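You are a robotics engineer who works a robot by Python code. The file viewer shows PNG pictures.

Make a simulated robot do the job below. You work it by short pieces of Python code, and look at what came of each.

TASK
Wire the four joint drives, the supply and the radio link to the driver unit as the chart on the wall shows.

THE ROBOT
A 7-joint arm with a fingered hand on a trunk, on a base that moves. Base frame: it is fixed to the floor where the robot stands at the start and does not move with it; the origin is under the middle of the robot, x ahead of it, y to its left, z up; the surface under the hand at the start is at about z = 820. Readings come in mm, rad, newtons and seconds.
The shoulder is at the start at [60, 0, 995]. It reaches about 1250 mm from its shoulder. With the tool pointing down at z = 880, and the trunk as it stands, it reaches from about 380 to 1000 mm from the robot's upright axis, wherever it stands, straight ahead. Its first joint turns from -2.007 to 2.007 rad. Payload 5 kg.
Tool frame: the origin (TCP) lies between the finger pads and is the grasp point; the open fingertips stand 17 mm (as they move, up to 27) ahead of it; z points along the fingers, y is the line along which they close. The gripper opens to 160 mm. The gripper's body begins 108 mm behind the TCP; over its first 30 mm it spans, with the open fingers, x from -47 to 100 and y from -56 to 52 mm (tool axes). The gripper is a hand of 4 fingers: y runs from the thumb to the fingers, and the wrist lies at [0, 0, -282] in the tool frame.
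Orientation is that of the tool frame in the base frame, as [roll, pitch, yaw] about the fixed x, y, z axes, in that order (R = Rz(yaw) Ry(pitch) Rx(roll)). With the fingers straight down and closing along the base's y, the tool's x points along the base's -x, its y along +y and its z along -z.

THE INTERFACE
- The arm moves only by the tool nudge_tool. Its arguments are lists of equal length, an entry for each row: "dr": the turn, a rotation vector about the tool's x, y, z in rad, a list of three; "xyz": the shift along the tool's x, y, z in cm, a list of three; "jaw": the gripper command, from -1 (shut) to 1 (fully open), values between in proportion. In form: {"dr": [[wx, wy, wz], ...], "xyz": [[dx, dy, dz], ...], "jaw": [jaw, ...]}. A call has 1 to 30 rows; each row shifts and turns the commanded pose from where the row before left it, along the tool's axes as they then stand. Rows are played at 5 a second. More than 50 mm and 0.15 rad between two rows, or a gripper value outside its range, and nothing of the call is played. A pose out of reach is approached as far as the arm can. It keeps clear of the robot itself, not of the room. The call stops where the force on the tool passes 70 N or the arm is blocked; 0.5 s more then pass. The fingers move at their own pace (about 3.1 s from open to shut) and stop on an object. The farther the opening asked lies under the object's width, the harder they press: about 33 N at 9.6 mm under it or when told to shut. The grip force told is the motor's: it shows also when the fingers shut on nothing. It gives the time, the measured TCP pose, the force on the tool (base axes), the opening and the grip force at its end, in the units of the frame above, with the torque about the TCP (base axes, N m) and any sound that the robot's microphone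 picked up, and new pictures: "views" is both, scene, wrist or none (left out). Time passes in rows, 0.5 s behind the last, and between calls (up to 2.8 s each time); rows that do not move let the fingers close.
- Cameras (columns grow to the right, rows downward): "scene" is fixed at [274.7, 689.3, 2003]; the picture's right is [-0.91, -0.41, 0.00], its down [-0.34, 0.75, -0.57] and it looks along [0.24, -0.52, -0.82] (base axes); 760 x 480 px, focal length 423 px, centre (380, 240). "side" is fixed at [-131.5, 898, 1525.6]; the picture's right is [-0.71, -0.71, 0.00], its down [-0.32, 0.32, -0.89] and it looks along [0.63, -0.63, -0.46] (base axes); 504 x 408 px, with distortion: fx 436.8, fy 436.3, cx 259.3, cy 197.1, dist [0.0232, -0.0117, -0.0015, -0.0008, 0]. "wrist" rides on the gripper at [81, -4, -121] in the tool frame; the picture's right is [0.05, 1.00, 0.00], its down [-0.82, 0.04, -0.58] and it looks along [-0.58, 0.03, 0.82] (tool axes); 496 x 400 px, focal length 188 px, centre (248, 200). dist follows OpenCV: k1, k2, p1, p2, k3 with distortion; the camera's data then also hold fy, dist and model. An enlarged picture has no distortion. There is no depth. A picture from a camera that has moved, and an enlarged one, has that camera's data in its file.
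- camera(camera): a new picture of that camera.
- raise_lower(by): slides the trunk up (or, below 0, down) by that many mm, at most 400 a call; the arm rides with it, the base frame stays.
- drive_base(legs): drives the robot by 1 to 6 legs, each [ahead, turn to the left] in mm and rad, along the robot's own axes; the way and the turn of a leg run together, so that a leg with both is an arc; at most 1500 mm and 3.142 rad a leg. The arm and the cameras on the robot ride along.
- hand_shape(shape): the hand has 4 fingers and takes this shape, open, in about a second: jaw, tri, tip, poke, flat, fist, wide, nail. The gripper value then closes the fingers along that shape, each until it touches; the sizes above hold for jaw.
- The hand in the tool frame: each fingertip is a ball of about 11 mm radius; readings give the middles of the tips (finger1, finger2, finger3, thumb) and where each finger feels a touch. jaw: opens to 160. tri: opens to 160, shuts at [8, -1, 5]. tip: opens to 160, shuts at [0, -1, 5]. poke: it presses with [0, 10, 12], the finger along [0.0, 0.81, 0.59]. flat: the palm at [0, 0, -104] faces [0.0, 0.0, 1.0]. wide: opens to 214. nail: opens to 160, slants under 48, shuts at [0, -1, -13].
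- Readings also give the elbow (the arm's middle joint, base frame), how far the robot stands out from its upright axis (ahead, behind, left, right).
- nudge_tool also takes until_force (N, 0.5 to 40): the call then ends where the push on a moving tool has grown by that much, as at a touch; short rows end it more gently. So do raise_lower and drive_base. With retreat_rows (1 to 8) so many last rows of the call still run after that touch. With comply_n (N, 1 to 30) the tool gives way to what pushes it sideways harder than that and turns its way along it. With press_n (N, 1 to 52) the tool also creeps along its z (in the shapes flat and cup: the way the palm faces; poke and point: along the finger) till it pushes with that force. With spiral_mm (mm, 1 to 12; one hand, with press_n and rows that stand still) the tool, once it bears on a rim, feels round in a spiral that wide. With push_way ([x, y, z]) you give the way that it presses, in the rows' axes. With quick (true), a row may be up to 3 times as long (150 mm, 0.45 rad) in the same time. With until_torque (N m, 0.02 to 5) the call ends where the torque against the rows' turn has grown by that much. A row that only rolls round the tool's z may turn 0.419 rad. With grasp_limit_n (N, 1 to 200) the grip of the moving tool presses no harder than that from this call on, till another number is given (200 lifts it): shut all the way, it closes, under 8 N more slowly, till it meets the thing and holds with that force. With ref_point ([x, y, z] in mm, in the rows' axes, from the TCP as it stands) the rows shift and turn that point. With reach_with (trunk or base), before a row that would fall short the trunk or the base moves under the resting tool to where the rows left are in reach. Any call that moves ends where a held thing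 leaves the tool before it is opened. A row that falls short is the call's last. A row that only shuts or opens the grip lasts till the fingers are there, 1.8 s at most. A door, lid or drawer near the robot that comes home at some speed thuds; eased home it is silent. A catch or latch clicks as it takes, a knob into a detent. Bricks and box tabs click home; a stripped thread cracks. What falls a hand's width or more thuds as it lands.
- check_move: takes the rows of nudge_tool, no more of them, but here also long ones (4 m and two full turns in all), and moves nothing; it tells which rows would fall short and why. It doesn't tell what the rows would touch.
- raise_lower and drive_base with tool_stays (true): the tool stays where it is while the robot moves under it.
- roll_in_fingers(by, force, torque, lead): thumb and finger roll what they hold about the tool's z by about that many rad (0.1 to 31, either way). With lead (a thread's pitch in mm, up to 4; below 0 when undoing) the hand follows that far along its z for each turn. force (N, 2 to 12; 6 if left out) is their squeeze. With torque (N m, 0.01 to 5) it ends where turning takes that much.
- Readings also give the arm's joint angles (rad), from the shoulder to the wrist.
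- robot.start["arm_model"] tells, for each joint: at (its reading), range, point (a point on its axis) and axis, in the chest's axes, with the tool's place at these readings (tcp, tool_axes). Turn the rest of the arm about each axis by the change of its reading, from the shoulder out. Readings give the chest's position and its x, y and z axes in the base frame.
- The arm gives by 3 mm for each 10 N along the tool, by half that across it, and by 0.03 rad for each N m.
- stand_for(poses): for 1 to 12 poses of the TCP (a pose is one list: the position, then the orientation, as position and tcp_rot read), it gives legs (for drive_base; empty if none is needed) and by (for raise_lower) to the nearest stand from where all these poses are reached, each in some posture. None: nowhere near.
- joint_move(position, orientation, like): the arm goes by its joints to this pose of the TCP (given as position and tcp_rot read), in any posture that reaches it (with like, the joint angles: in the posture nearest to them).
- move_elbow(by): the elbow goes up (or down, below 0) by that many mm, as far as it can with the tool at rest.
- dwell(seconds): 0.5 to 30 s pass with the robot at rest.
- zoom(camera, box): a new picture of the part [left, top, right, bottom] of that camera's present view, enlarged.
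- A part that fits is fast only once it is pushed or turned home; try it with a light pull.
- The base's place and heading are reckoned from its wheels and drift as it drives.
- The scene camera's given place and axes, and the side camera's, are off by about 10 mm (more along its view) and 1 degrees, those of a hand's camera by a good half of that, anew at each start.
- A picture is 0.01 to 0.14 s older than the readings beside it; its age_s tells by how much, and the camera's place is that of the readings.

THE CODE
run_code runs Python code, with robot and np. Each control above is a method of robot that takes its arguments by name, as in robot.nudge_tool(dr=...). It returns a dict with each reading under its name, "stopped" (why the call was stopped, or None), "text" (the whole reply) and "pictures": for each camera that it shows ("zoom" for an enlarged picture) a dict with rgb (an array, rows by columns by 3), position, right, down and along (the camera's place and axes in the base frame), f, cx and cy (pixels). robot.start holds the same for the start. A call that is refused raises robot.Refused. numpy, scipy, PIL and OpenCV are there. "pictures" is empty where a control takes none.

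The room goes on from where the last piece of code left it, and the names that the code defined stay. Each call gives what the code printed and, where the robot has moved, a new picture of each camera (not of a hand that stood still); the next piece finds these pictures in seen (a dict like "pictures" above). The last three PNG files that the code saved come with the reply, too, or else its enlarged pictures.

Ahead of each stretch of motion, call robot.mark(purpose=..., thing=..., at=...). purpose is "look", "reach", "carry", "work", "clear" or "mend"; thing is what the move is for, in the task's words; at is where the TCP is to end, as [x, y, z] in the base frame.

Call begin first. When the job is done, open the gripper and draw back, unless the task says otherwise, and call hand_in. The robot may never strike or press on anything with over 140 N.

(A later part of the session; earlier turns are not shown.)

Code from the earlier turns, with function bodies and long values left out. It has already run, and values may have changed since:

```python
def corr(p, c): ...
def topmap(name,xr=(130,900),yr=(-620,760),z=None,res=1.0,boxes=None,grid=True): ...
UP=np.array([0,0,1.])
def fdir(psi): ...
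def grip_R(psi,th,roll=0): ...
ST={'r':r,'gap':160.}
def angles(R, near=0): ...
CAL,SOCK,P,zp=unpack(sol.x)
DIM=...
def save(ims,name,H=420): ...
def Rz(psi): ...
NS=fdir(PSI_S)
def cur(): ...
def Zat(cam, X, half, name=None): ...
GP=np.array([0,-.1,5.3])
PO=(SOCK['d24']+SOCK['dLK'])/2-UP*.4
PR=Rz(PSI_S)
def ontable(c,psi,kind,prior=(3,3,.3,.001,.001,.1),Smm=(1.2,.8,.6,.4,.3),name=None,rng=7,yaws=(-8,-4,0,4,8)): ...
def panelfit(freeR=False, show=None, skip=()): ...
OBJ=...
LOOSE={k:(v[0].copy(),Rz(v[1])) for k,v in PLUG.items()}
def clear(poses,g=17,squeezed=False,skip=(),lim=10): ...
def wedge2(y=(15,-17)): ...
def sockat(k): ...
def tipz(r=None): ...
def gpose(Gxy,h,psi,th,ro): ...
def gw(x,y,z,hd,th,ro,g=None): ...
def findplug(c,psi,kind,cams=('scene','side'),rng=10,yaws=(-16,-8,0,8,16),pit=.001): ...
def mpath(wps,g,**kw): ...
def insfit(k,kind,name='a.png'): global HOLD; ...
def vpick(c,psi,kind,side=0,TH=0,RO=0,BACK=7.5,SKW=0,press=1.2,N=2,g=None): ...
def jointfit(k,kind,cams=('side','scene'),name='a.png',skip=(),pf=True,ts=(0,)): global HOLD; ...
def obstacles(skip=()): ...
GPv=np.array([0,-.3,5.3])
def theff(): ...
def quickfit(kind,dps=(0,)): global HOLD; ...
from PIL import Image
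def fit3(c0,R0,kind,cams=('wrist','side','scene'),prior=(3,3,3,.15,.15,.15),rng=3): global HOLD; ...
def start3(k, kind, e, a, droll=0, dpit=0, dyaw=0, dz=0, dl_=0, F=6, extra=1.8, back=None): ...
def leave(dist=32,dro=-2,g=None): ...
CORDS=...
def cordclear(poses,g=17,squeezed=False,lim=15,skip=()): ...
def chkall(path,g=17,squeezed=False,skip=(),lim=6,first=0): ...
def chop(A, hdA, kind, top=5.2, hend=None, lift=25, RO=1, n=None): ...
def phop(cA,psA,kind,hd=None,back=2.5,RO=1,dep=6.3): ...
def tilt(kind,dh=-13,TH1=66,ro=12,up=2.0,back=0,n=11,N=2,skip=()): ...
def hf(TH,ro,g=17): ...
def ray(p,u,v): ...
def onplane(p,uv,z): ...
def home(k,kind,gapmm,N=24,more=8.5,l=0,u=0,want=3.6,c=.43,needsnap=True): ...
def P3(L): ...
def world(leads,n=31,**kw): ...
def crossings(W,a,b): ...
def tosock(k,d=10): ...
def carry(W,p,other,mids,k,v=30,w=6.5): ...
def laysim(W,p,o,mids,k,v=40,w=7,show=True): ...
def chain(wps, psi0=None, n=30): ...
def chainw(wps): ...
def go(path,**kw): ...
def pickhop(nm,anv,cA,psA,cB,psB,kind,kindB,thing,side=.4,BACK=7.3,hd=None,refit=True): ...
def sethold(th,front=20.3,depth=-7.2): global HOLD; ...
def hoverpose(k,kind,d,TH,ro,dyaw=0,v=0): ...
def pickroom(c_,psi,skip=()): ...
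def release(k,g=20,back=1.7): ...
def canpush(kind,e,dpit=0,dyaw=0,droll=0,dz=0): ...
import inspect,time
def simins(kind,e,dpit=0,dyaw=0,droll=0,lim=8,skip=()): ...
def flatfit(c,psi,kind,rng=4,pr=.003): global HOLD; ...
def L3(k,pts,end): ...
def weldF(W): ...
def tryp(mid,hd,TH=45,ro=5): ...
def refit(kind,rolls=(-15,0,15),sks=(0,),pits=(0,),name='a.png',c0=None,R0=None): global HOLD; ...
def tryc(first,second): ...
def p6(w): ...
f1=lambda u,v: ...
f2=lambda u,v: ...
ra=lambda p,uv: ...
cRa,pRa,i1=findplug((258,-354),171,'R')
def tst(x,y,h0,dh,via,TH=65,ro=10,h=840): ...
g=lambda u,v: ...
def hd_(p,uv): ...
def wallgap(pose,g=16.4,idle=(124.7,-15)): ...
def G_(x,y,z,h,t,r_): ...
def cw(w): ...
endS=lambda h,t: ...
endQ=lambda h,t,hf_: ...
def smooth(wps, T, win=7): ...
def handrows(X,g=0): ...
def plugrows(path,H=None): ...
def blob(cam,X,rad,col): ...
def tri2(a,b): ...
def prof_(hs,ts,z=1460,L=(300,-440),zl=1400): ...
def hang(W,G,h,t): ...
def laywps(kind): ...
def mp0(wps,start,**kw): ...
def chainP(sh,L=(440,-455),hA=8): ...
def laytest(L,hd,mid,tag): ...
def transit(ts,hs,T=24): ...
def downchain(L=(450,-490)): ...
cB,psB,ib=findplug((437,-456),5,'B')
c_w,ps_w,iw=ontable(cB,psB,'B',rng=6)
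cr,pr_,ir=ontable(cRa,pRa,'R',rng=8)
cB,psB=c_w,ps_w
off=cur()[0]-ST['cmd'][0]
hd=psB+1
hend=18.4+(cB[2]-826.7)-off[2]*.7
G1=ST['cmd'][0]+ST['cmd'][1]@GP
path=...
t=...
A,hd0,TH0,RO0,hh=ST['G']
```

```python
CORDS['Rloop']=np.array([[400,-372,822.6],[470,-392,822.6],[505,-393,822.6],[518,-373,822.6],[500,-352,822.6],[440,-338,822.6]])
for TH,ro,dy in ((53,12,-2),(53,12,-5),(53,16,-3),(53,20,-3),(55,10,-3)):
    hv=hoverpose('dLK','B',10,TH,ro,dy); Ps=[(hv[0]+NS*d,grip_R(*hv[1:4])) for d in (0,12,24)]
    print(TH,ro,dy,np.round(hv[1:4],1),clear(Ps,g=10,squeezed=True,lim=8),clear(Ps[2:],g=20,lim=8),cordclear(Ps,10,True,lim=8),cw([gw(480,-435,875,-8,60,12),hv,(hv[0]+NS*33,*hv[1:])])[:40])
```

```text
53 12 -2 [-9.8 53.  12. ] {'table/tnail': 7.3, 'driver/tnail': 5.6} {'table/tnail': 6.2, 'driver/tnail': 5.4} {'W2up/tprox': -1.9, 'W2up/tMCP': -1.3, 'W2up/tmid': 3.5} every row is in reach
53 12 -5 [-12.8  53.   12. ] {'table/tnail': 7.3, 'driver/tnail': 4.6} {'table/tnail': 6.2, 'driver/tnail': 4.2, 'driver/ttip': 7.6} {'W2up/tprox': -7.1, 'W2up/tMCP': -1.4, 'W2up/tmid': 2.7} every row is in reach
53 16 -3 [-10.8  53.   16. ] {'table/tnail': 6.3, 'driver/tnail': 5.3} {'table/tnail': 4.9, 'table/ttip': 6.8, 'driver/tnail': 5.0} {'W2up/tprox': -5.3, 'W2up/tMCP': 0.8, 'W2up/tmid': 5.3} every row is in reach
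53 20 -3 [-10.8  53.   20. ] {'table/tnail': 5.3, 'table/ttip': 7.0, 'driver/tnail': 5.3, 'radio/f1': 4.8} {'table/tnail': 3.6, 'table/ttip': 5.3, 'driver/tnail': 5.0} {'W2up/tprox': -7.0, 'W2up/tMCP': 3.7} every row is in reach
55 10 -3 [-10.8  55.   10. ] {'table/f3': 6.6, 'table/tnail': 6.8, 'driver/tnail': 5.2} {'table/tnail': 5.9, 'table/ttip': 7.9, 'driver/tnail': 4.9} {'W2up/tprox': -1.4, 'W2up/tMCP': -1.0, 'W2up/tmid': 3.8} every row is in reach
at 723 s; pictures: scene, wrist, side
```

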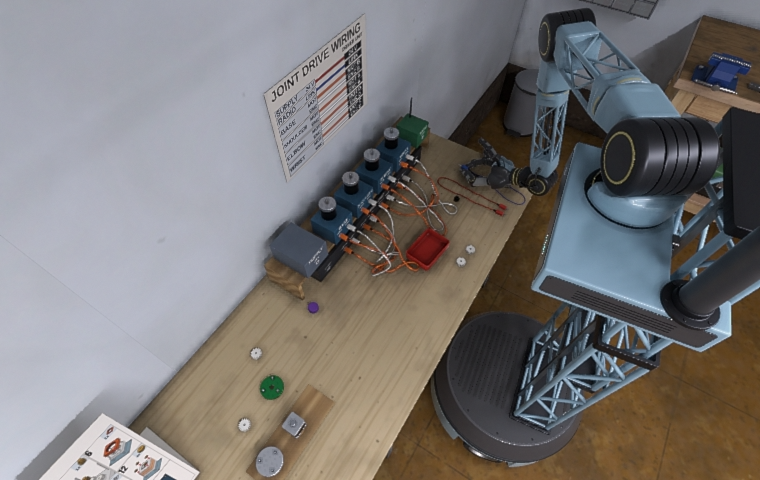

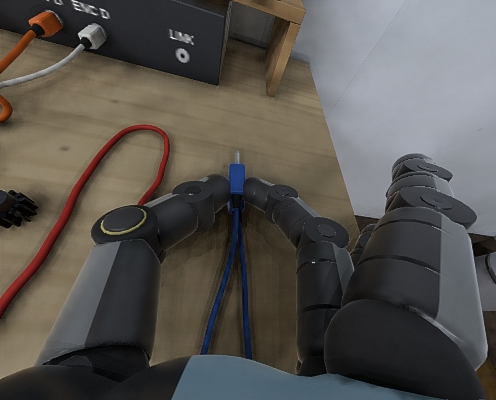

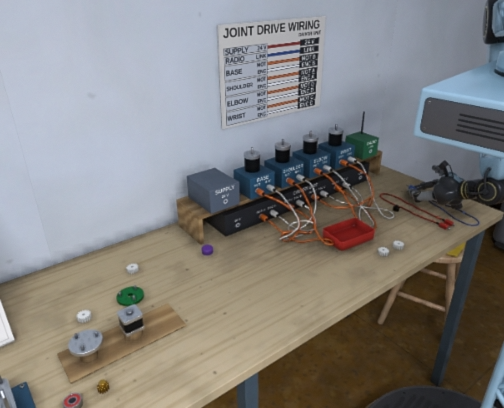

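```python
pw=corr(ST['wpic'],CAL['wrist']); print('shelf support foot',onplane(pw,(272,95),820.2).round(),[ (b[0],b[1].round(),b[3]) for b in obstacles() if b[0]=='shelfR'])
hv=hoverpose('dLK','B',10,53,12,-1)
A=ST['cmd']; path=[(A[0]+UP*1,A[1],0)]+mpath([gw(445,-450,862,-7,63,11),gw(515,-418,866,-8,57,12),hv],0); chkall(path,g=10,squeezed=True,skip=('Ba',))
robot.mark(purpose='carry',thing='blue lead: first plug to driver socket LINK',at=np.round(hv[0]).tolist())
r=go(path,grasp_limit_n=10)
panelfit(); quickfit('B',dps=(-6,0,6)); e,a=jointfit('dLK','B',pf=False)
```

```text
shelf support foot [ 618. -525.  820.] [('shelfR', array([ 685., -521.,  864.]), array([68,  8, 45]))]
7 rows {'table/f3': 1.1, 'table/tDIP': 4.3, 'table/tnail': 4.3, 'table/ttip': 4.5} {'W2up/tprox': -0.1, 'W2up/tMCP': -1.5, 'W2up/tmid': 3.8}
7 rows: every row is in reach
t 725.3 P [ 574.2 -393.8  847.5] ang [-9.2 53.2 12.1] F [0.9, 0.4, 0.0] T [0.01, 0.01, 0.02] gap 4.6 grip 10.1 stop None
    fingertips: [[29.8, 97.4, 3.9], [-0.9, 11.3, 6.9], [-30.0, 94.5, 4.3], [0.3, -12.4, 4.3]]
    touch: [-, [0.3, 8.2, 5.5], -, [-0.9, -5.3, 3.8]]
    joint angles: [0.853, 1.466, 0.033, 1.894, 2.691, 1.124, -1.986]
    elbow: [382.1, -376.1, 1474.2]
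    joints allow a turn about the tool's z of: [2.793, -1.571]
    off aim [ 2.2  -1.57 -0.41] [-0.24 -0.22 -0.3 ]
panel shift [-0.6  -4.26  0.33] turn [ 0.09  0.13 -0.  ] R 7.13 RAD:48/0.04 dLK:48/0.03
quick: score 0.49 th_eff 52.6   over top: finger -5.7 thumb -5.2 | from front: 21.3 21.9
pts [107, 25, 40] th_eff 52.6 skew 1.9   over top: finger -7.8 thumb -8.4 | from front: 19.9 20.5
dLK pin tip: in -8.38 left 2.87 up 2.08 | yaw 0.6 pitch(up) 0.4
at 725 s; pictures: scene, wrist, side, a.png
```

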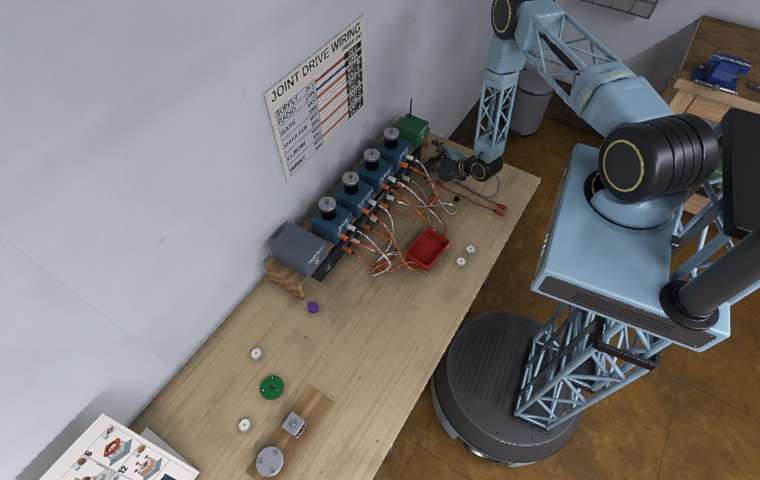

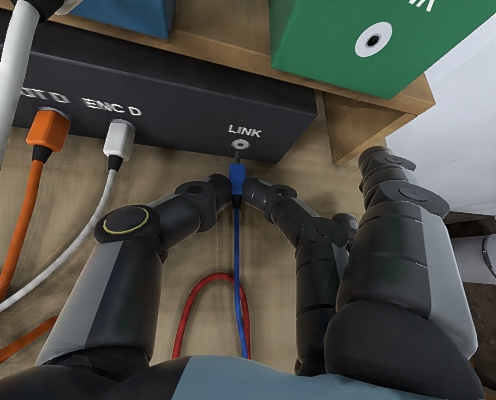

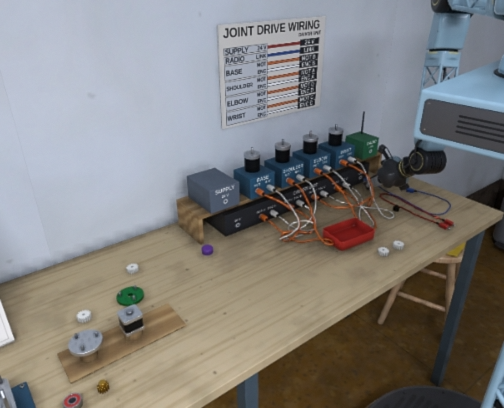

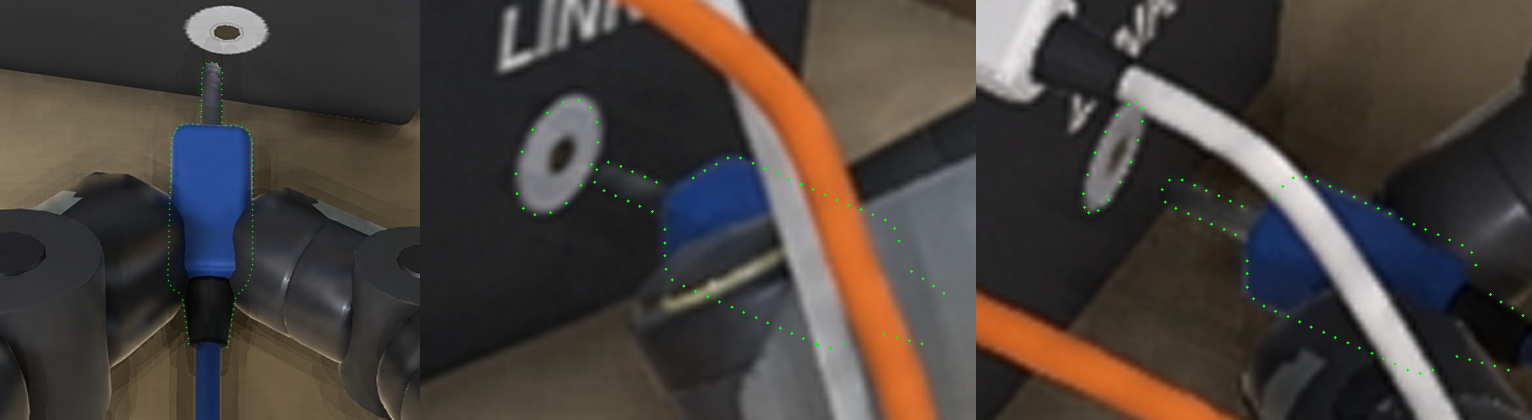

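```python
s_=inspect.getsource(panelfit).replace("x=np.r_[np.zeros(6),RRING]","x0=ST.get('x0',np.zeros(3)); x=np.r_[x0,np.zeros(3),RRING]").replace("r.append(x[:3]/2.5)","r.append((x[:3]-x0)/2.5)")
PANELFIT_SRC=s_; exec(s_); ST['x0']=PR@np.array([-1,-3,.3])
simins('B',e,0,0)
if canpush('B',e):
    robot.mark(purpose='work',thing='blue plug into driver socket LINK: start the pin',at=sockat('dLK'))
    r=start3('dLK','B',e,a,dpit=0,dyaw=0)
    g_=insfit('dLK','B'); print(g_)
```

```text
[-9.2 53.3 12.2] squeezed {'table/tnail': 4.8, 'table/ttip': 6.9, 'driver/tnail': 5.0} open {'table/tnail': 3.7, 'table/ttip': 5.8, 'driver/tnail': 4.9} True
t 727.0 P [ 588.4 -397.7  847.4] ang [-9.1 53.2 12.1] F [-2.7, 0.2, 0.1] T [-0.04, 0.01, -0.01] gap 4.6 grip 10.1 stop None
    fingertips: [[29.8, 97.4, 3.9], [-0.9, 11.3, 6.9], [-30.0, 95.3, 4.7], [0.3, -12.4, 4.3]]
    touch: [-, [0.2, 7.2, 5.7], -, [0.3, -4.9, 3.7]]
    joint angles: [0.84, 1.464, 0.037, 1.866, 2.698, 1.094, -1.974]
    elbow: [385.1, -377.4, 1471.8]
    joints allow a turn about the tool's z of: [6.283, -1.571]
    F panel [-2.7 -0.2  0.1]
panel shift [-0.57 -5.06 -0.28] turn [ 0.    0.01 -0.01] R 7.13 RAD:48/0.03
dLK body to face 6.71 mm | yaw -0.4 pitch(up) 0.3 tool c [ 4.83  1.23 11.13]
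   over top: finger -7.4 thumb -5.9 | from front: 20.1 21.3
6.710052178360348
at 727 s; pictures: scene, wrist, side, a.png
```

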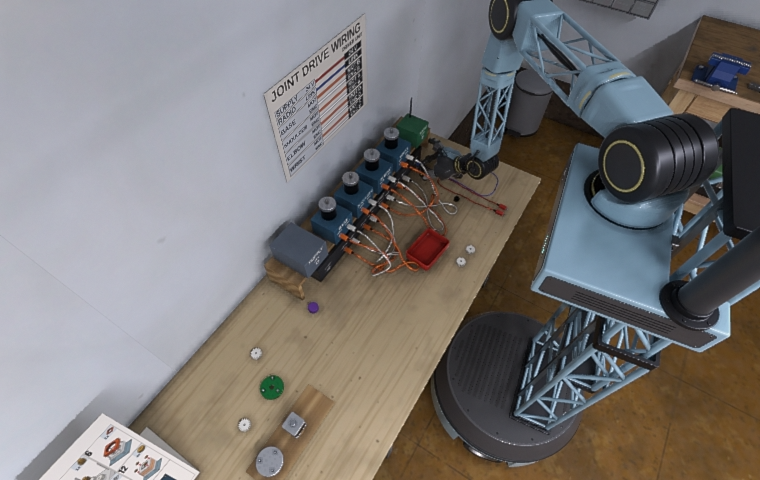

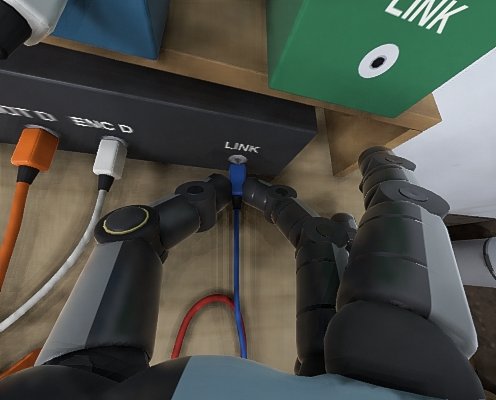

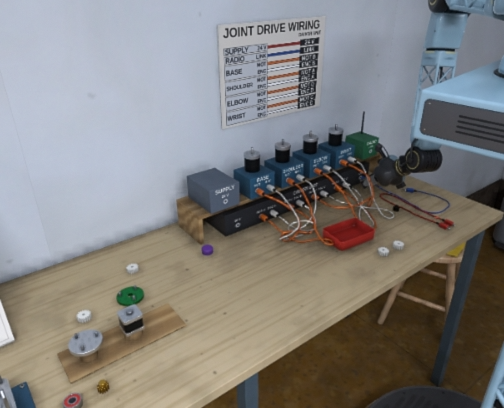

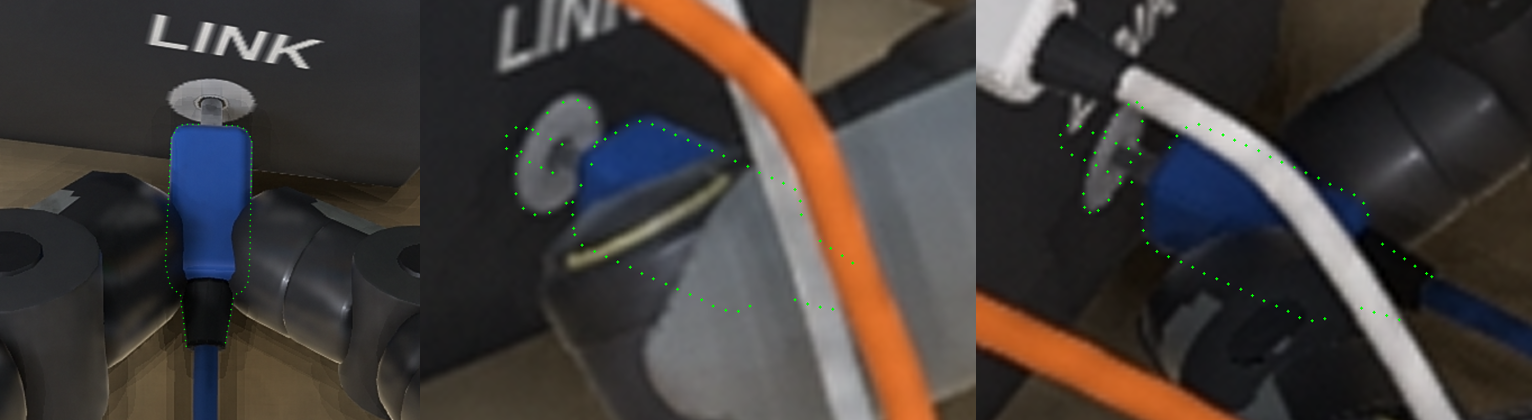

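```python
import inspect
ST['unroll']=0; ST['gopen']=20
ok=home('dLK','B',g_,N=23,more=7.3,c=.49); print(ok)
```

```text
t 728.7 P [ 597.2 -398.7  847.2] ang [-9.2 52.9 12.1] F [-15.3, 1.8, -1.9] T [0.0, 0.0, -0.07] gap 5.7 grip 23.4 stop None
    fingertips: [[30.0, 95.5, 4.4], [-0.4, 12.5, 4.9], [-30.0, 95.3, 3.4], [-0.1, -11.4, 2.7]]
    touch: [-, [-0.2, 8.6, 4.7], -, [0.0, -5.3, 3.6]]
    joint angles: [0.841, 1.464, 0.051, 1.852, 2.709, 1.07, -1.981]
    elbow: [387.1, -371.6, 1471.1]
    joints allow a turn about the tool's z of: [6.283, -1.571]
    heard: snap
    F panel [-15.4  -0.3  -1.9]
panel shift [-1.19 -3.28  1.01] turn [ 0.    0.02 -0.04] R 7.13 RAD:48/0.03
dLK body to face -0.07 mm | yaw -0.1 pitch(up) 0.3 tool c [4.22 1.65 9.96]
   over top: finger -7.9 thumb -5.6 | from front: 18.9 19.9
t 730.0 back 9.3 pull [ 0.   0.8 -3.4] []
panel shift [-0.17 -4.21  0.15] turn [ 0.    0.01 -0.02] R 7.13 RAD:48/0.03
dLK body to face -0.02 mm | yaw 0.8 pitch(up) 0.7 tool c [ 4.46  1.15 10.82]
t 731.3 back 1.5 pull [ 3.6 -1.1 -2.1] []
panel shift [-0.16 -4.23  0.14] turn [ 0.    0.01 -0.02] R 7.13 RAD:48/0.03
dLK body to face 0.01 mm | yaw 0.9 pitch(up) 1.1 tool c [ 4.36  1.21 11.25]
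held 3.6 N; let go 19.6 ['BE', 'BM', 'EE', 'EM', 'SE', 'SM', 'WE', 'WM', 'dEA', 'dEB', 'dEC', 'dED', 'dLK', 'dMA', 'dMB', 'dMC', 'dMD']
True
at 733 s; pictures: scene, wrist, side, a.png, b.png
```

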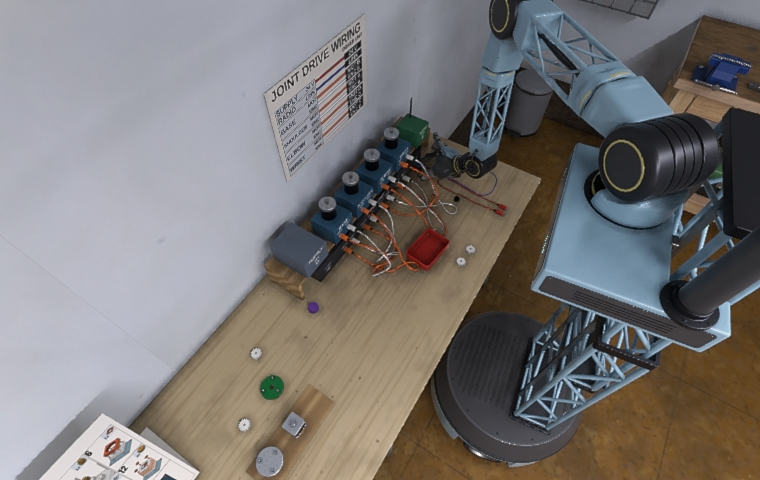

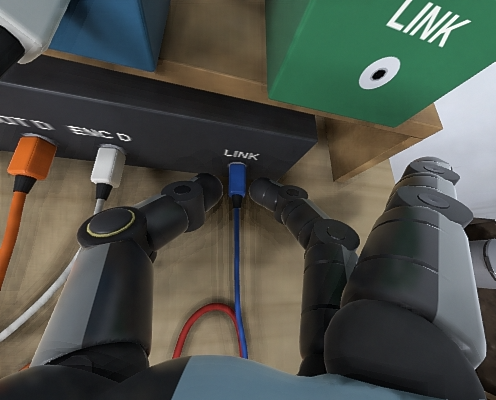

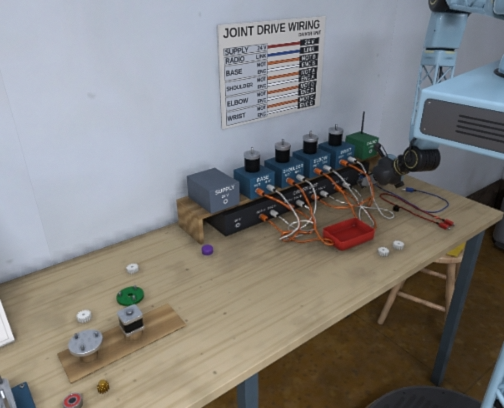

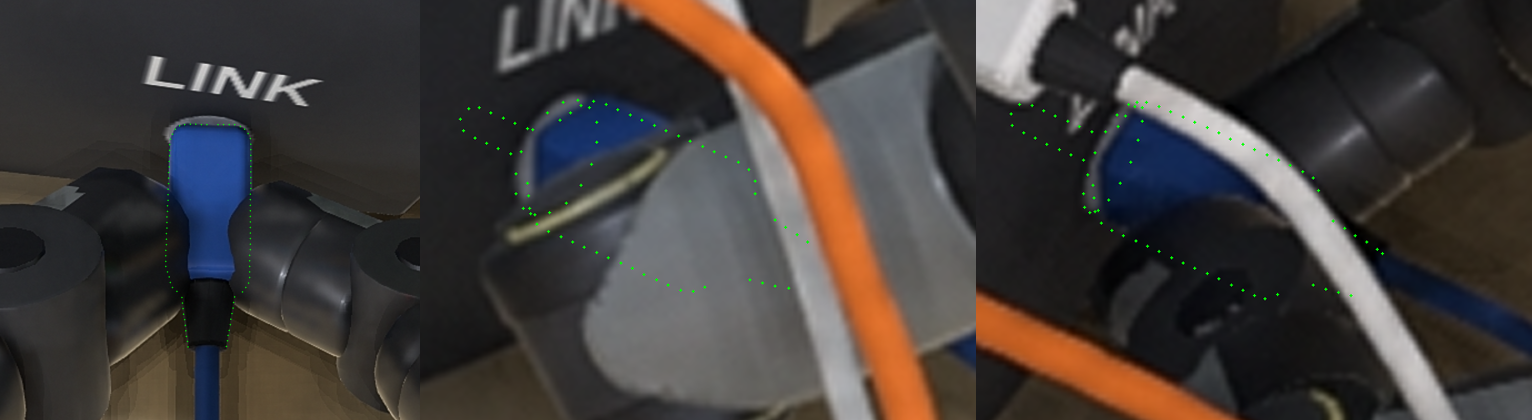

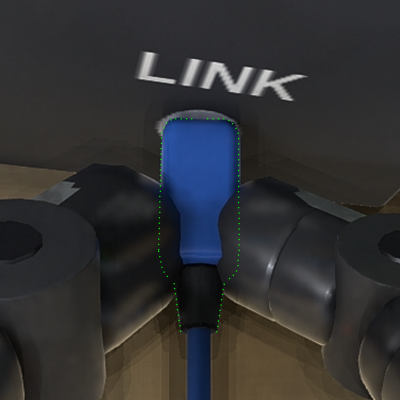

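```python
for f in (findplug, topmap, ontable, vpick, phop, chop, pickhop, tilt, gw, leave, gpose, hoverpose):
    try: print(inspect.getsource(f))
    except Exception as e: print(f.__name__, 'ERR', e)
topmap('a.png',(150,660),(-620,-200),res=.5)
```

```text
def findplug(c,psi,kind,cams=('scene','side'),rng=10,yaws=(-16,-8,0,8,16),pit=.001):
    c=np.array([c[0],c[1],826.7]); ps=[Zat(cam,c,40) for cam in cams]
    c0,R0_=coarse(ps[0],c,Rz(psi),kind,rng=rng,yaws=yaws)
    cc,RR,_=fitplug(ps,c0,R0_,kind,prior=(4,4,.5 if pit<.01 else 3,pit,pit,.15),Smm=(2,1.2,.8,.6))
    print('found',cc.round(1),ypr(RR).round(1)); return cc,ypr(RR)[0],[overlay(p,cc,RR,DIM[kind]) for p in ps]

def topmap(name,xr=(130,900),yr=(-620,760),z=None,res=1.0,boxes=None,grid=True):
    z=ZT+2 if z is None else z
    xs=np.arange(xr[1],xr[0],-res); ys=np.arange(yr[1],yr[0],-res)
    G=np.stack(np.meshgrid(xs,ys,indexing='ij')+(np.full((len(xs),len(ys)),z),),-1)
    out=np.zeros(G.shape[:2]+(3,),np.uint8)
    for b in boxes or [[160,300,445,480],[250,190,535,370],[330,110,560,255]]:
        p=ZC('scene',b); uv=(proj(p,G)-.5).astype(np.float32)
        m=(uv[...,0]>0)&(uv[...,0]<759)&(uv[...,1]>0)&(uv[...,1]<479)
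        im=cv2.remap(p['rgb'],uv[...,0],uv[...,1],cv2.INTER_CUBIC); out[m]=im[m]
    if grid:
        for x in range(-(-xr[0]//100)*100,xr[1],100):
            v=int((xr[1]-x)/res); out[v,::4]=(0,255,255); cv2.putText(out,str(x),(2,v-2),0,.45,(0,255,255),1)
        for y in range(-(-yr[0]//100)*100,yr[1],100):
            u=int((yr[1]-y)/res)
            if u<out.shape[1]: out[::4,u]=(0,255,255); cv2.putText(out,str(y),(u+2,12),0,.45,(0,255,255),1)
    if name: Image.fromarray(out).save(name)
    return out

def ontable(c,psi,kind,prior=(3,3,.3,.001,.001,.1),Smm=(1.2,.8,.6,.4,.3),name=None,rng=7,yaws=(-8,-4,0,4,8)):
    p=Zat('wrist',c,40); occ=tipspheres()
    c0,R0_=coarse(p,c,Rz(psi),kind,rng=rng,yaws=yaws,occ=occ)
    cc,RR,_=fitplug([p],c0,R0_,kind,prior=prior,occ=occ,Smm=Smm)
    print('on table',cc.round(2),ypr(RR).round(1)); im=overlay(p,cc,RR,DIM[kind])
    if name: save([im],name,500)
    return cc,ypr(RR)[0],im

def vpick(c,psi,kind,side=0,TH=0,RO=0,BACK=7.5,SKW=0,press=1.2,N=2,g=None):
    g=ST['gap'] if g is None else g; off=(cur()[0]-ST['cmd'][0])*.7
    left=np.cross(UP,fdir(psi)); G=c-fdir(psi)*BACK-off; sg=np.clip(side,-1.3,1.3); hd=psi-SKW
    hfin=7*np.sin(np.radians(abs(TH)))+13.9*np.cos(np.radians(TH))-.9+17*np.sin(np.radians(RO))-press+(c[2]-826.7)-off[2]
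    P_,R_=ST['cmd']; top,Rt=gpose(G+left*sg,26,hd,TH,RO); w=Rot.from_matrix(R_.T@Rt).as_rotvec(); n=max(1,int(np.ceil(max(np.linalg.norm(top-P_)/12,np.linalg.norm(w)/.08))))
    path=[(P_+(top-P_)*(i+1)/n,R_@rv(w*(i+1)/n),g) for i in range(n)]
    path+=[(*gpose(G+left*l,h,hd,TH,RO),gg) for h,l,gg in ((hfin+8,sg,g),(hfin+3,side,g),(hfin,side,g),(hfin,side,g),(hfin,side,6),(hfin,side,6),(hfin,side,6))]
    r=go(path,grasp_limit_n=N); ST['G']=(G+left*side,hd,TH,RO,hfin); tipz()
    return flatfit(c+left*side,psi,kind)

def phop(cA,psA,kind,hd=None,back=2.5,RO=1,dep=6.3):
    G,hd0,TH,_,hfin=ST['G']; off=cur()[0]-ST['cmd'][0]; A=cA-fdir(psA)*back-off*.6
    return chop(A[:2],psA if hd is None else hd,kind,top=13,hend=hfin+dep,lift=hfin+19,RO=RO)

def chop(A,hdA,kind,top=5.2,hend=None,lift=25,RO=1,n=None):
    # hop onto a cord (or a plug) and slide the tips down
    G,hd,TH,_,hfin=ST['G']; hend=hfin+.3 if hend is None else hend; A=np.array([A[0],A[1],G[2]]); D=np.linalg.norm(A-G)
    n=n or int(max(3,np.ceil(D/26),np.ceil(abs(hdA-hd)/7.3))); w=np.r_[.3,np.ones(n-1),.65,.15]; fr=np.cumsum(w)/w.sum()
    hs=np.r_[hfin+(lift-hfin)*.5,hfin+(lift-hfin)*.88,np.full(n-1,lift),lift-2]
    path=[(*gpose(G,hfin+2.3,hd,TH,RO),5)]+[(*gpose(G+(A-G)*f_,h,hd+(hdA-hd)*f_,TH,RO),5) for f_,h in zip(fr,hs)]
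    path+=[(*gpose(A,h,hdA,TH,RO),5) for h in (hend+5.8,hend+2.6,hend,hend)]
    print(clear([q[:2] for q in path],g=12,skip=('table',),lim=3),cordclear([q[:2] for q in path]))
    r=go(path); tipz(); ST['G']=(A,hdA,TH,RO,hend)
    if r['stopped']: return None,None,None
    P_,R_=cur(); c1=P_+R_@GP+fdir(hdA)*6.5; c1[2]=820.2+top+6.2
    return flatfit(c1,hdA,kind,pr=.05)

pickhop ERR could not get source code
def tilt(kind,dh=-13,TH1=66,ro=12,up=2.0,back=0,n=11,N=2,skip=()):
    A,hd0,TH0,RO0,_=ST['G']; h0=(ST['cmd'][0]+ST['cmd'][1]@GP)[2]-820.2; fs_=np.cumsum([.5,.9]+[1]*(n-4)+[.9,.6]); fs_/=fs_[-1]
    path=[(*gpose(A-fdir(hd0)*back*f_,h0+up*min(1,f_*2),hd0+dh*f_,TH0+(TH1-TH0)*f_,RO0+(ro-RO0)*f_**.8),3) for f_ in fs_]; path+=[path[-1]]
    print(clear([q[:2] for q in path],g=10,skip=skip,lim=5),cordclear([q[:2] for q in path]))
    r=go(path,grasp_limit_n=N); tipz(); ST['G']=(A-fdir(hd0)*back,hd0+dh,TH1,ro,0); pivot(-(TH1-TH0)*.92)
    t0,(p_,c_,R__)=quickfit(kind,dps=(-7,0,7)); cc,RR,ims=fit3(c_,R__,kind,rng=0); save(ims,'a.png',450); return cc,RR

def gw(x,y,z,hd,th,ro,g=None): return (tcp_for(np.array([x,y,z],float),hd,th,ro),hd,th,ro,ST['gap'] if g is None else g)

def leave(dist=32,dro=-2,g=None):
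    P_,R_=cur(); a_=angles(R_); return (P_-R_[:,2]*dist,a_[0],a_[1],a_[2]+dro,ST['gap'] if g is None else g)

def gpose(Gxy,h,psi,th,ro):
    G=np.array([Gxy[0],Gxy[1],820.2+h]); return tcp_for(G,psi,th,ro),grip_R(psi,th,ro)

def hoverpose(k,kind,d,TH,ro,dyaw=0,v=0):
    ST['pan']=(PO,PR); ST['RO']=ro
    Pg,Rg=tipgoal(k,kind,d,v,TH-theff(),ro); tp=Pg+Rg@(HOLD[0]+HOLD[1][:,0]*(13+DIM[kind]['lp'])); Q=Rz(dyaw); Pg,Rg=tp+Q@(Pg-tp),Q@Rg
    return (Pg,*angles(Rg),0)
at 733 s; pictures: a.png
```

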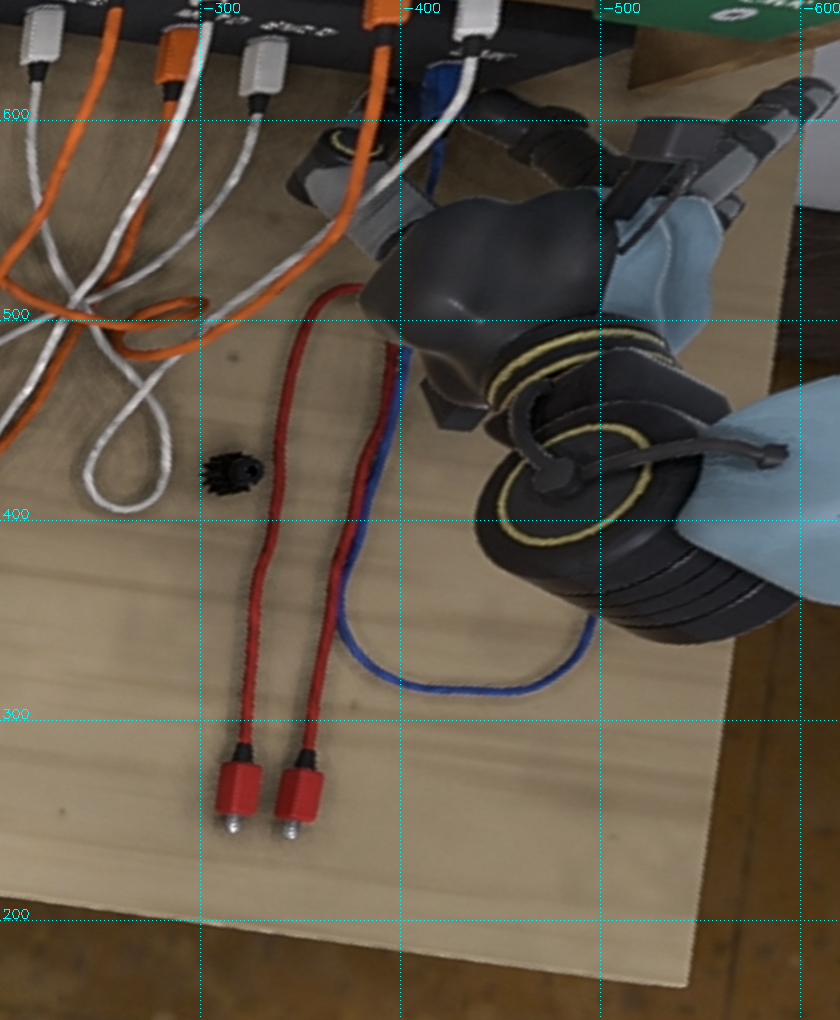

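```python
p=Zat('side',np.array([440,-470,826.]),140); Image.fromarray(p['rgb']).resize((1008,816),Image.BICUBIC).save('a.png')
print(p['rgb'].shape)
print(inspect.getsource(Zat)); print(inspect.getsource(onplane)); print(DIM, GP, GPv)
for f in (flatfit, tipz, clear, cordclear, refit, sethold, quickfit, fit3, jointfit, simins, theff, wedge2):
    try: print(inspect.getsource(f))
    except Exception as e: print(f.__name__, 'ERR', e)
```

```text
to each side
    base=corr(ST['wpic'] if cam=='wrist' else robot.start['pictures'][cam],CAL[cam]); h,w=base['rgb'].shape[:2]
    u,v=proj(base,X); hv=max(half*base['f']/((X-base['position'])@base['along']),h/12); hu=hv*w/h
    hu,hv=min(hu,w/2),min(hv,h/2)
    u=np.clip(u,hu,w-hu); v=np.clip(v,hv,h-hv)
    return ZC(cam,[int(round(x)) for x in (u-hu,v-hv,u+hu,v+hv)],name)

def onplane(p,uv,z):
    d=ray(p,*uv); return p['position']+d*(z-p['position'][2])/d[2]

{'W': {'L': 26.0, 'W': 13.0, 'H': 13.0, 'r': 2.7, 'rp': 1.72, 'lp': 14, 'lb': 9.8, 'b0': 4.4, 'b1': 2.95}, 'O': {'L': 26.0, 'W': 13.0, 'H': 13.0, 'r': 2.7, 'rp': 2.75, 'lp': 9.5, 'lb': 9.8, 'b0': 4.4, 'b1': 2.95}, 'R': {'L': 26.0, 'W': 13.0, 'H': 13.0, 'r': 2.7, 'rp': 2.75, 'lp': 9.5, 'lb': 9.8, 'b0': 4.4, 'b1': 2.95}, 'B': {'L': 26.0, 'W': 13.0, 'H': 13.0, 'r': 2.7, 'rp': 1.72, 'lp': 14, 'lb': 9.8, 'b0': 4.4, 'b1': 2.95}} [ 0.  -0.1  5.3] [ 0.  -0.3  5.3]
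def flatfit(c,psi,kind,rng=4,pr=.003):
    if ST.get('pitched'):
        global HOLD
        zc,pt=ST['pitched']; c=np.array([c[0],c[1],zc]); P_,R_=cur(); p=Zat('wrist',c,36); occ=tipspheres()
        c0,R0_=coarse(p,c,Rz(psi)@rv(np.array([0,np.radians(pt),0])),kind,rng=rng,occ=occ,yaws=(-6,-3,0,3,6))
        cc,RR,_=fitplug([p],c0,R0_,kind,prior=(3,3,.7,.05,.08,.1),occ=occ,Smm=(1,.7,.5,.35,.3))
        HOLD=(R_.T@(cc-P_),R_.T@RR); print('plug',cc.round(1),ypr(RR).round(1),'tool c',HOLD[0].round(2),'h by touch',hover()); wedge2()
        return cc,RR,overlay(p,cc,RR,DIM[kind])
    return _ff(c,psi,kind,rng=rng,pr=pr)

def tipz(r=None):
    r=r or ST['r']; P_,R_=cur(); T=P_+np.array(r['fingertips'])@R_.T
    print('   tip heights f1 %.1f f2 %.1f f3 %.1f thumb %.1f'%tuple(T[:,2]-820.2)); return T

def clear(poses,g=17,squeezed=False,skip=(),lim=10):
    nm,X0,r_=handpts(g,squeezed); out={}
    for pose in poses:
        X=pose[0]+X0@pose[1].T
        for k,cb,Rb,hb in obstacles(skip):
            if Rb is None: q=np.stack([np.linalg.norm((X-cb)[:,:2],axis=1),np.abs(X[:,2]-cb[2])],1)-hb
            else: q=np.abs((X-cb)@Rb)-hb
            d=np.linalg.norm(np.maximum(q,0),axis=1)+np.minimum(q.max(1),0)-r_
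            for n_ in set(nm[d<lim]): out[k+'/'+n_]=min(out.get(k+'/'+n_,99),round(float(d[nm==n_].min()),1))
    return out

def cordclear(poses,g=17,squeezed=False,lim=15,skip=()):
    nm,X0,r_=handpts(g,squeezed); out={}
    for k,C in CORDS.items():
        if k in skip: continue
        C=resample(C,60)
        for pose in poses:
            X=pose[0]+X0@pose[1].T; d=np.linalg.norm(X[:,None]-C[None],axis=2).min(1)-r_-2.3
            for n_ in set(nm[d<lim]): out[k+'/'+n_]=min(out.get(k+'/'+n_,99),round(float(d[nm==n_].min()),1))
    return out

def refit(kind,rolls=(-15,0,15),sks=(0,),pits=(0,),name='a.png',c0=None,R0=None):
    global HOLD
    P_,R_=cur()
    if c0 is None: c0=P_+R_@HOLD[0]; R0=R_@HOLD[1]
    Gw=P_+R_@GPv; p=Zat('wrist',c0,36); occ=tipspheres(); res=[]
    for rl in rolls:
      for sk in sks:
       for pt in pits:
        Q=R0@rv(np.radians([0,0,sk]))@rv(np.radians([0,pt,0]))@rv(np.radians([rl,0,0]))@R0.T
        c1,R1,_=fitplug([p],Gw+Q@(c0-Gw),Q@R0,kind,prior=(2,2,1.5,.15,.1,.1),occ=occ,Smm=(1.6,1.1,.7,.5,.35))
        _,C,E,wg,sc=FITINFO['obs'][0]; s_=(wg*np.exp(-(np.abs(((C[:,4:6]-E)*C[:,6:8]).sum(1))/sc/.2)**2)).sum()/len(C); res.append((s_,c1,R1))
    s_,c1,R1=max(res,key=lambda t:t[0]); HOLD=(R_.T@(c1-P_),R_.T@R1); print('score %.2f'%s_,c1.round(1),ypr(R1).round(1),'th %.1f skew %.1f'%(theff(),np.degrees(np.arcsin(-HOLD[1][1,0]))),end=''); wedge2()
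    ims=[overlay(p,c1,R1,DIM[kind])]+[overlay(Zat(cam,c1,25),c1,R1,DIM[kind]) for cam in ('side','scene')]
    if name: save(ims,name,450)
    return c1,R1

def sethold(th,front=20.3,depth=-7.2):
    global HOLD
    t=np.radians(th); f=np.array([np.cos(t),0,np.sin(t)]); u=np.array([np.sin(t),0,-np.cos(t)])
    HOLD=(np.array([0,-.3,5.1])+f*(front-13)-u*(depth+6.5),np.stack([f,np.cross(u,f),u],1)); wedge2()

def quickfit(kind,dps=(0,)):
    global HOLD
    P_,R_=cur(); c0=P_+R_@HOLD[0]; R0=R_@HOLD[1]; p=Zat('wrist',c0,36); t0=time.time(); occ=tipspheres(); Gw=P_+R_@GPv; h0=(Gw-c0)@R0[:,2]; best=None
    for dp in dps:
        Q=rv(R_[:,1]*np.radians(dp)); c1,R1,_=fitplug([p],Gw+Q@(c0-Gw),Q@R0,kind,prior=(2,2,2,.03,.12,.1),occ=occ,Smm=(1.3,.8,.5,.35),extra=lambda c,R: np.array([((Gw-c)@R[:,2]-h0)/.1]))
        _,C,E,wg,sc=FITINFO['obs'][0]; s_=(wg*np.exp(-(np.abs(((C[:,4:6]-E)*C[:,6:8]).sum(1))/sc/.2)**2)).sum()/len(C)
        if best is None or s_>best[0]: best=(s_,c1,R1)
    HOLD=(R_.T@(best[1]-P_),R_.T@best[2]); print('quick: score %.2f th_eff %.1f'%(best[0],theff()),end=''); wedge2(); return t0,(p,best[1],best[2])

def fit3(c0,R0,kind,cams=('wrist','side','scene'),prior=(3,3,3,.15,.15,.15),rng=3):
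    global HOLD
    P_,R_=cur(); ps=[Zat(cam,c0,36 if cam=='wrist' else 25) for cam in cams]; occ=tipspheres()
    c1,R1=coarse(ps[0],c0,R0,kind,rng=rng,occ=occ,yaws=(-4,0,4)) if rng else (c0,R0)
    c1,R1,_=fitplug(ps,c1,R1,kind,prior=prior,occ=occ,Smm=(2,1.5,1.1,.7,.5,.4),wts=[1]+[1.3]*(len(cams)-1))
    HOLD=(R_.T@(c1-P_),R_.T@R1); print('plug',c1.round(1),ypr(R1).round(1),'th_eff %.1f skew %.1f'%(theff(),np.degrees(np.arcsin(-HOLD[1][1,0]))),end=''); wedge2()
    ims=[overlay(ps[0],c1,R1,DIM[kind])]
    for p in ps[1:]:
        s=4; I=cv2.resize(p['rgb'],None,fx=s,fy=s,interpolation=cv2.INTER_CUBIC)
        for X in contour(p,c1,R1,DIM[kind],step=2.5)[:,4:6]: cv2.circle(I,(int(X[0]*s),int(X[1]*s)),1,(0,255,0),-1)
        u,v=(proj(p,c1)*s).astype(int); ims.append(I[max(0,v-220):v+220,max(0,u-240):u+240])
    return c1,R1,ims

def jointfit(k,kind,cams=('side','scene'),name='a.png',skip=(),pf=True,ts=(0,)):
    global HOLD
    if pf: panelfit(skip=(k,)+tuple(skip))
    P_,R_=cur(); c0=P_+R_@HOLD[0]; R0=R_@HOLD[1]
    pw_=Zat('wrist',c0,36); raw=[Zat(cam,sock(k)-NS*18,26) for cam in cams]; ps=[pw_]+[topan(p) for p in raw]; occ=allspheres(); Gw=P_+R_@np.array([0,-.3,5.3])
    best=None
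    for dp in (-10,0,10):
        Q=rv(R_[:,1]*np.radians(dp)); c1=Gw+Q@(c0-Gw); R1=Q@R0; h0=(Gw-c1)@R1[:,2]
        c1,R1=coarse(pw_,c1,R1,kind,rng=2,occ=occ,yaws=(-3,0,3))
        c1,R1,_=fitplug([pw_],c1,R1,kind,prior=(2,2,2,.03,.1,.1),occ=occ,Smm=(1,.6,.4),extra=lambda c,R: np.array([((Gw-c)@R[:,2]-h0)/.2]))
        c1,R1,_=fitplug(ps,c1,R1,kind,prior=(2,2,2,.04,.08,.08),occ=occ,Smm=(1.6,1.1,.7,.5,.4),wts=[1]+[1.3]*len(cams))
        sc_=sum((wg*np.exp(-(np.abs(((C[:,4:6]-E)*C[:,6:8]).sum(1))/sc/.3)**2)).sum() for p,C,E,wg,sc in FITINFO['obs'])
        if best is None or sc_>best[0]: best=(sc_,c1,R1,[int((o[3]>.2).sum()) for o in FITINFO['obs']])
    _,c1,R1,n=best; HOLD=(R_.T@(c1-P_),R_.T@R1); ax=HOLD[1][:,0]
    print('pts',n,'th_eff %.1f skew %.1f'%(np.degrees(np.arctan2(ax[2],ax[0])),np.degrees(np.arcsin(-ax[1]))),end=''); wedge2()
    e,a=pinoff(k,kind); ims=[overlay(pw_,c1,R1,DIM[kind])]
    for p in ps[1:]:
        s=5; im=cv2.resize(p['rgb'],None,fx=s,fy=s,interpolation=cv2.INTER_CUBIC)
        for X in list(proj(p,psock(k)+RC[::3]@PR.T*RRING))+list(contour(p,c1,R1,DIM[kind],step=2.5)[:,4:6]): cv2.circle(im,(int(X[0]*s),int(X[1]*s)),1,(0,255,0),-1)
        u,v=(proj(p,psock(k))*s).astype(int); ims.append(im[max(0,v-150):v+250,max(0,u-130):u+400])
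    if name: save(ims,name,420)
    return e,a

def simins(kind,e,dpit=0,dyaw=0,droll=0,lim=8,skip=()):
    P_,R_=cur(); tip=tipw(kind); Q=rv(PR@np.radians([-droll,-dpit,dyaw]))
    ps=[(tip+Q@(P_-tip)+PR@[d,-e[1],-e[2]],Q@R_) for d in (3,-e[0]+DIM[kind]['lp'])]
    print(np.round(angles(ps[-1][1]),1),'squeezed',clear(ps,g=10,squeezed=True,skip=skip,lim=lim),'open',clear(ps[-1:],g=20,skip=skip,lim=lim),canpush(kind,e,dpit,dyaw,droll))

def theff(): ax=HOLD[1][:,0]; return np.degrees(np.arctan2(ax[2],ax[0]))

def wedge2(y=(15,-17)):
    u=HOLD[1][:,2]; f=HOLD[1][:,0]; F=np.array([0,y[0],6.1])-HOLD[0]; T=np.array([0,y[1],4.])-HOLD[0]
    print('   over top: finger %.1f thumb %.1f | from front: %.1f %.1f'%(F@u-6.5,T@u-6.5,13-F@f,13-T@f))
at 733 s; pictures: a.png
```

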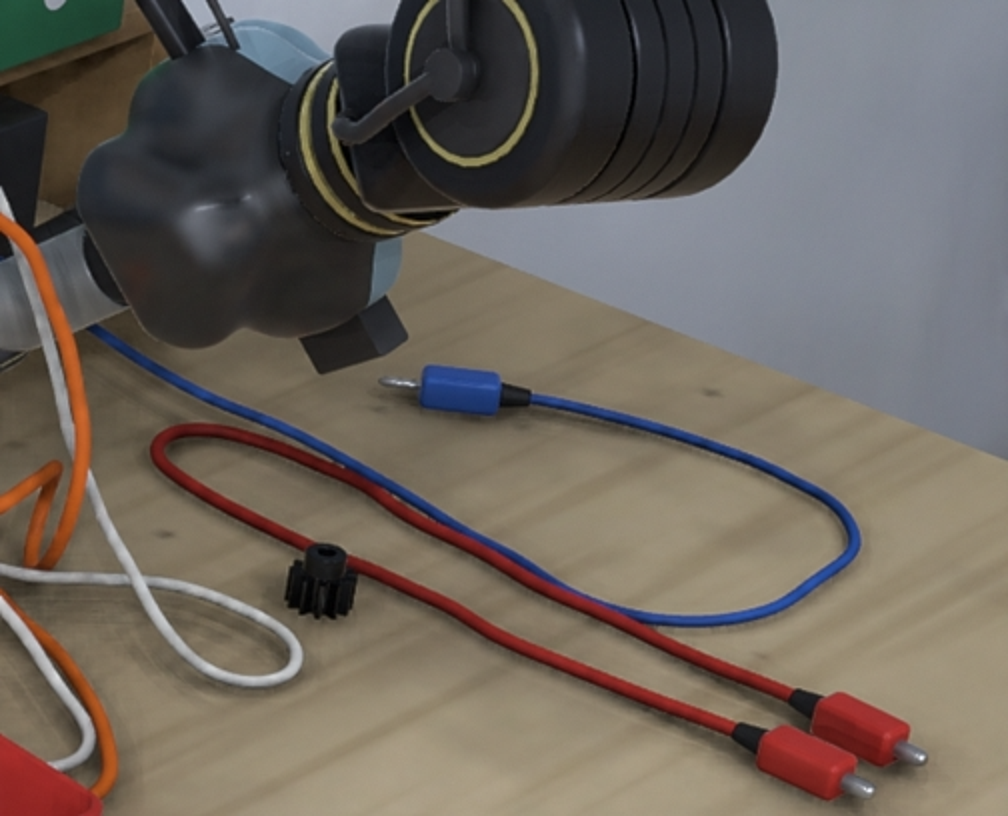

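```python
s=p['rgb'].shape[1]/1008
c=onplane(p,(461*s,389*s),826.7); t=onplane(p,(380*s,381*s),826.7); print(c.round(1),t.round(1),np.degrees(np.arctan2(*(t-c)[[1,0]])))
cB,psB,ims=findplug(c,np.degrees(np.arctan2(*(t-c)[[1,0]])),'B',cams=('side',))
save(ims,'a.png',500)
pts=[(535,399),(600,412),(680,436),(760,464),(830,497),(856,535),(835,570),(790,600),(730,619),(660,620),(600,604),(540,572),(450,522),(350,463),(250,413),(170,376),(95,328)]
print([onplane(p,(u*s,v*s),822).round(0)[:2].tolist() for u,v in pts])
print(obstacles(()).__class__); 
for o in obstacles(()): print(o[0],np.round(o[1],0),np.round(o[3],1))
print(OBJ)
```

```text
[ 458.4 -471.4  826.7] [ 481.4 -457.4  826.7] 31.3398110806182
found [ 458.1 -470.6  826.5] [28.2 -0.   0. ]
[[440.0, -491.0], [420.0, -498.0], [392.0, -500.0], [363.0, -499.0], [336.0, -493.0], [319.0, -473.0], [314.0, -445.0], [315.0, -416.0], [323.0, -390.0], [339.0, -374.0], [357.0, -371.0], [381.0, -377.0], [418.0, -388.0], [462.0, -403.0], [505.0, -413.0], [540.0, -418.0], [579.0, -434.0]]
<class 'list'>
table [560.   0. 770.] [330 900  50]
wall [ 916. -164.  844.] [ 100 2000 2000]
shelfL [790. 242. 864.] [68  8 45]
shelfR [ 685. -521.  864.] [68  8 45]
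tray [440. -48. 836.] [46. 64. 16.]
gearK [ 425. -311.  830.] [12. 10.]
gear1 [325. -63. 826.] [18.  6.]
gear2 [ 312. -123.  826.] [18.  6.]
cap [680. 277. 827.] [17.  7.]
gear3 [757. 468. 826.] [18.  6.]
gear4 [678. 638. 826.] [18.  6.]
disc [668. 528. 828.] [33.  8.]
motor [555. 590. 851.] [30. 31.]
disc2 [568. 682. 835.] [33. 15.]
dMA [671.  57. 844.] [13.   7.5  7.5]
dMAboot [653.  60. 844.] [5 4 4]
WE [ 618. -326.  938.] [13.   7.5  7.5]
WEboot [ 600. -324.  938.] [5 4 4]
dEC [ 635. -202.  844.] [13.   7.5  7.5]
dECboot [ 617. -200.  844.] [5 4 4]
BE [667.  31. 938.] [13.   7.5  7.5]
BEboot [649.  33. 938.] [5 4 4]
SE [650. -88. 938.] [13.   7.5  7.5]
SEboot [633. -86. 938.] [5 4 4]
dEB [650. -93. 844.] [13.   7.5  7.5]
dEBboot [632. -91. 844.] [5 4 4]
dLK [ 608. -399.  844.] [13.   7.5  7.5]
dLKboot [ 590. -397.  844.] [5 4 4]
dED [ 620. -311.  844.] [13.   7.5  7.5]
dEDboot [ 602. -309.  844.] [5 4 4]
dMB [656. -52. 844.] [13.   7.5  7.5]
dMBboot [638. -49. 844.] [5 4 4]
EM [ 640. -166.  938.] [13.   7.5  7.5]
EMboot [ 622. -163.  938.] [5 4 4]
EE [ 634. -207.  938.] [13.   7.5  7.5]
EEboot [ 616. -205.  938.] [5 4 4]
dEA [665.  16. 844.] [13.   7.5  7.5]
dEAboot [647.  18. 844.] [5 4 4]
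SM [656. -47. 938.] [13.   7.5  7.5]
SMboot [638. -44. 938.] [5 4 4]
BM [673.  72. 938.] [13.   7.5  7.5]
BMboot [655.  75. 938.] [5 4 4]
WM [ 624. -284.  938.] [13.   7.5  7.5]
WMboot [ 606. -282.  938.] [5 4 4]
dMD [ 626. -270.  844.] [13.   7.5  7.5]
dMDboot [ 608. -267.  844.] [5 4 4]
dMC [ 641. -161.  844.] [13.   7.5  7.5]
dMCboot [ 623. -158.  844.] [5 4 4]
Ra [ 262. -345.  826.] [13.   6.5  6.5]
Rb [ 266. -315.  827.] [13.   6.5  6.5]
Ba [ 434. -455.  826.] [13.   6.5  6.5]
driver [ 713. -136.  856.] [ 55. 319.  36.]
shelf [ 737. -140.  909.] [ 70. 393.   6.]
radio [ 652. -446.  949.] [37.5 40.  34.8]
supply [755. 176. 956.] [55.  53.  41.8]
antenna [ 659. -467. 1034.] [ 7.5 10.  50.5]
module [728.  43. 949.] [46.  46.  34.8]
motor [ 728.   43. 1022.] [25 40]
module [712. -76. 949.] [46.  46.  34.8]
motor [ 712.  -76. 1022.] [25 40]
module [ 695. -194.  949.] [46.  46.  34.8]
motor [ 695. -194. 1022.] [25 40]
module [ 679. -313.  949.] [46.  46.  34.8]
motor [ 679. -313. 1022.] [25 40]
{'gearK': (425, -311, 12, 20), 'gear1': (325, -63, 18, 12), 'gear2': (312, -123, 18, 12), 'cap': (680, 277, 17, 14), 'gear3': (757, 468, 18, 12), 'gear4': (678, 638, 18, 12), 'disc': (668, 528, 33, 16), 'motor': (555, 590, 30, 62), 'disc2': (568, 682, 33, 30)}
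at 733 s; pictures: a.png
```

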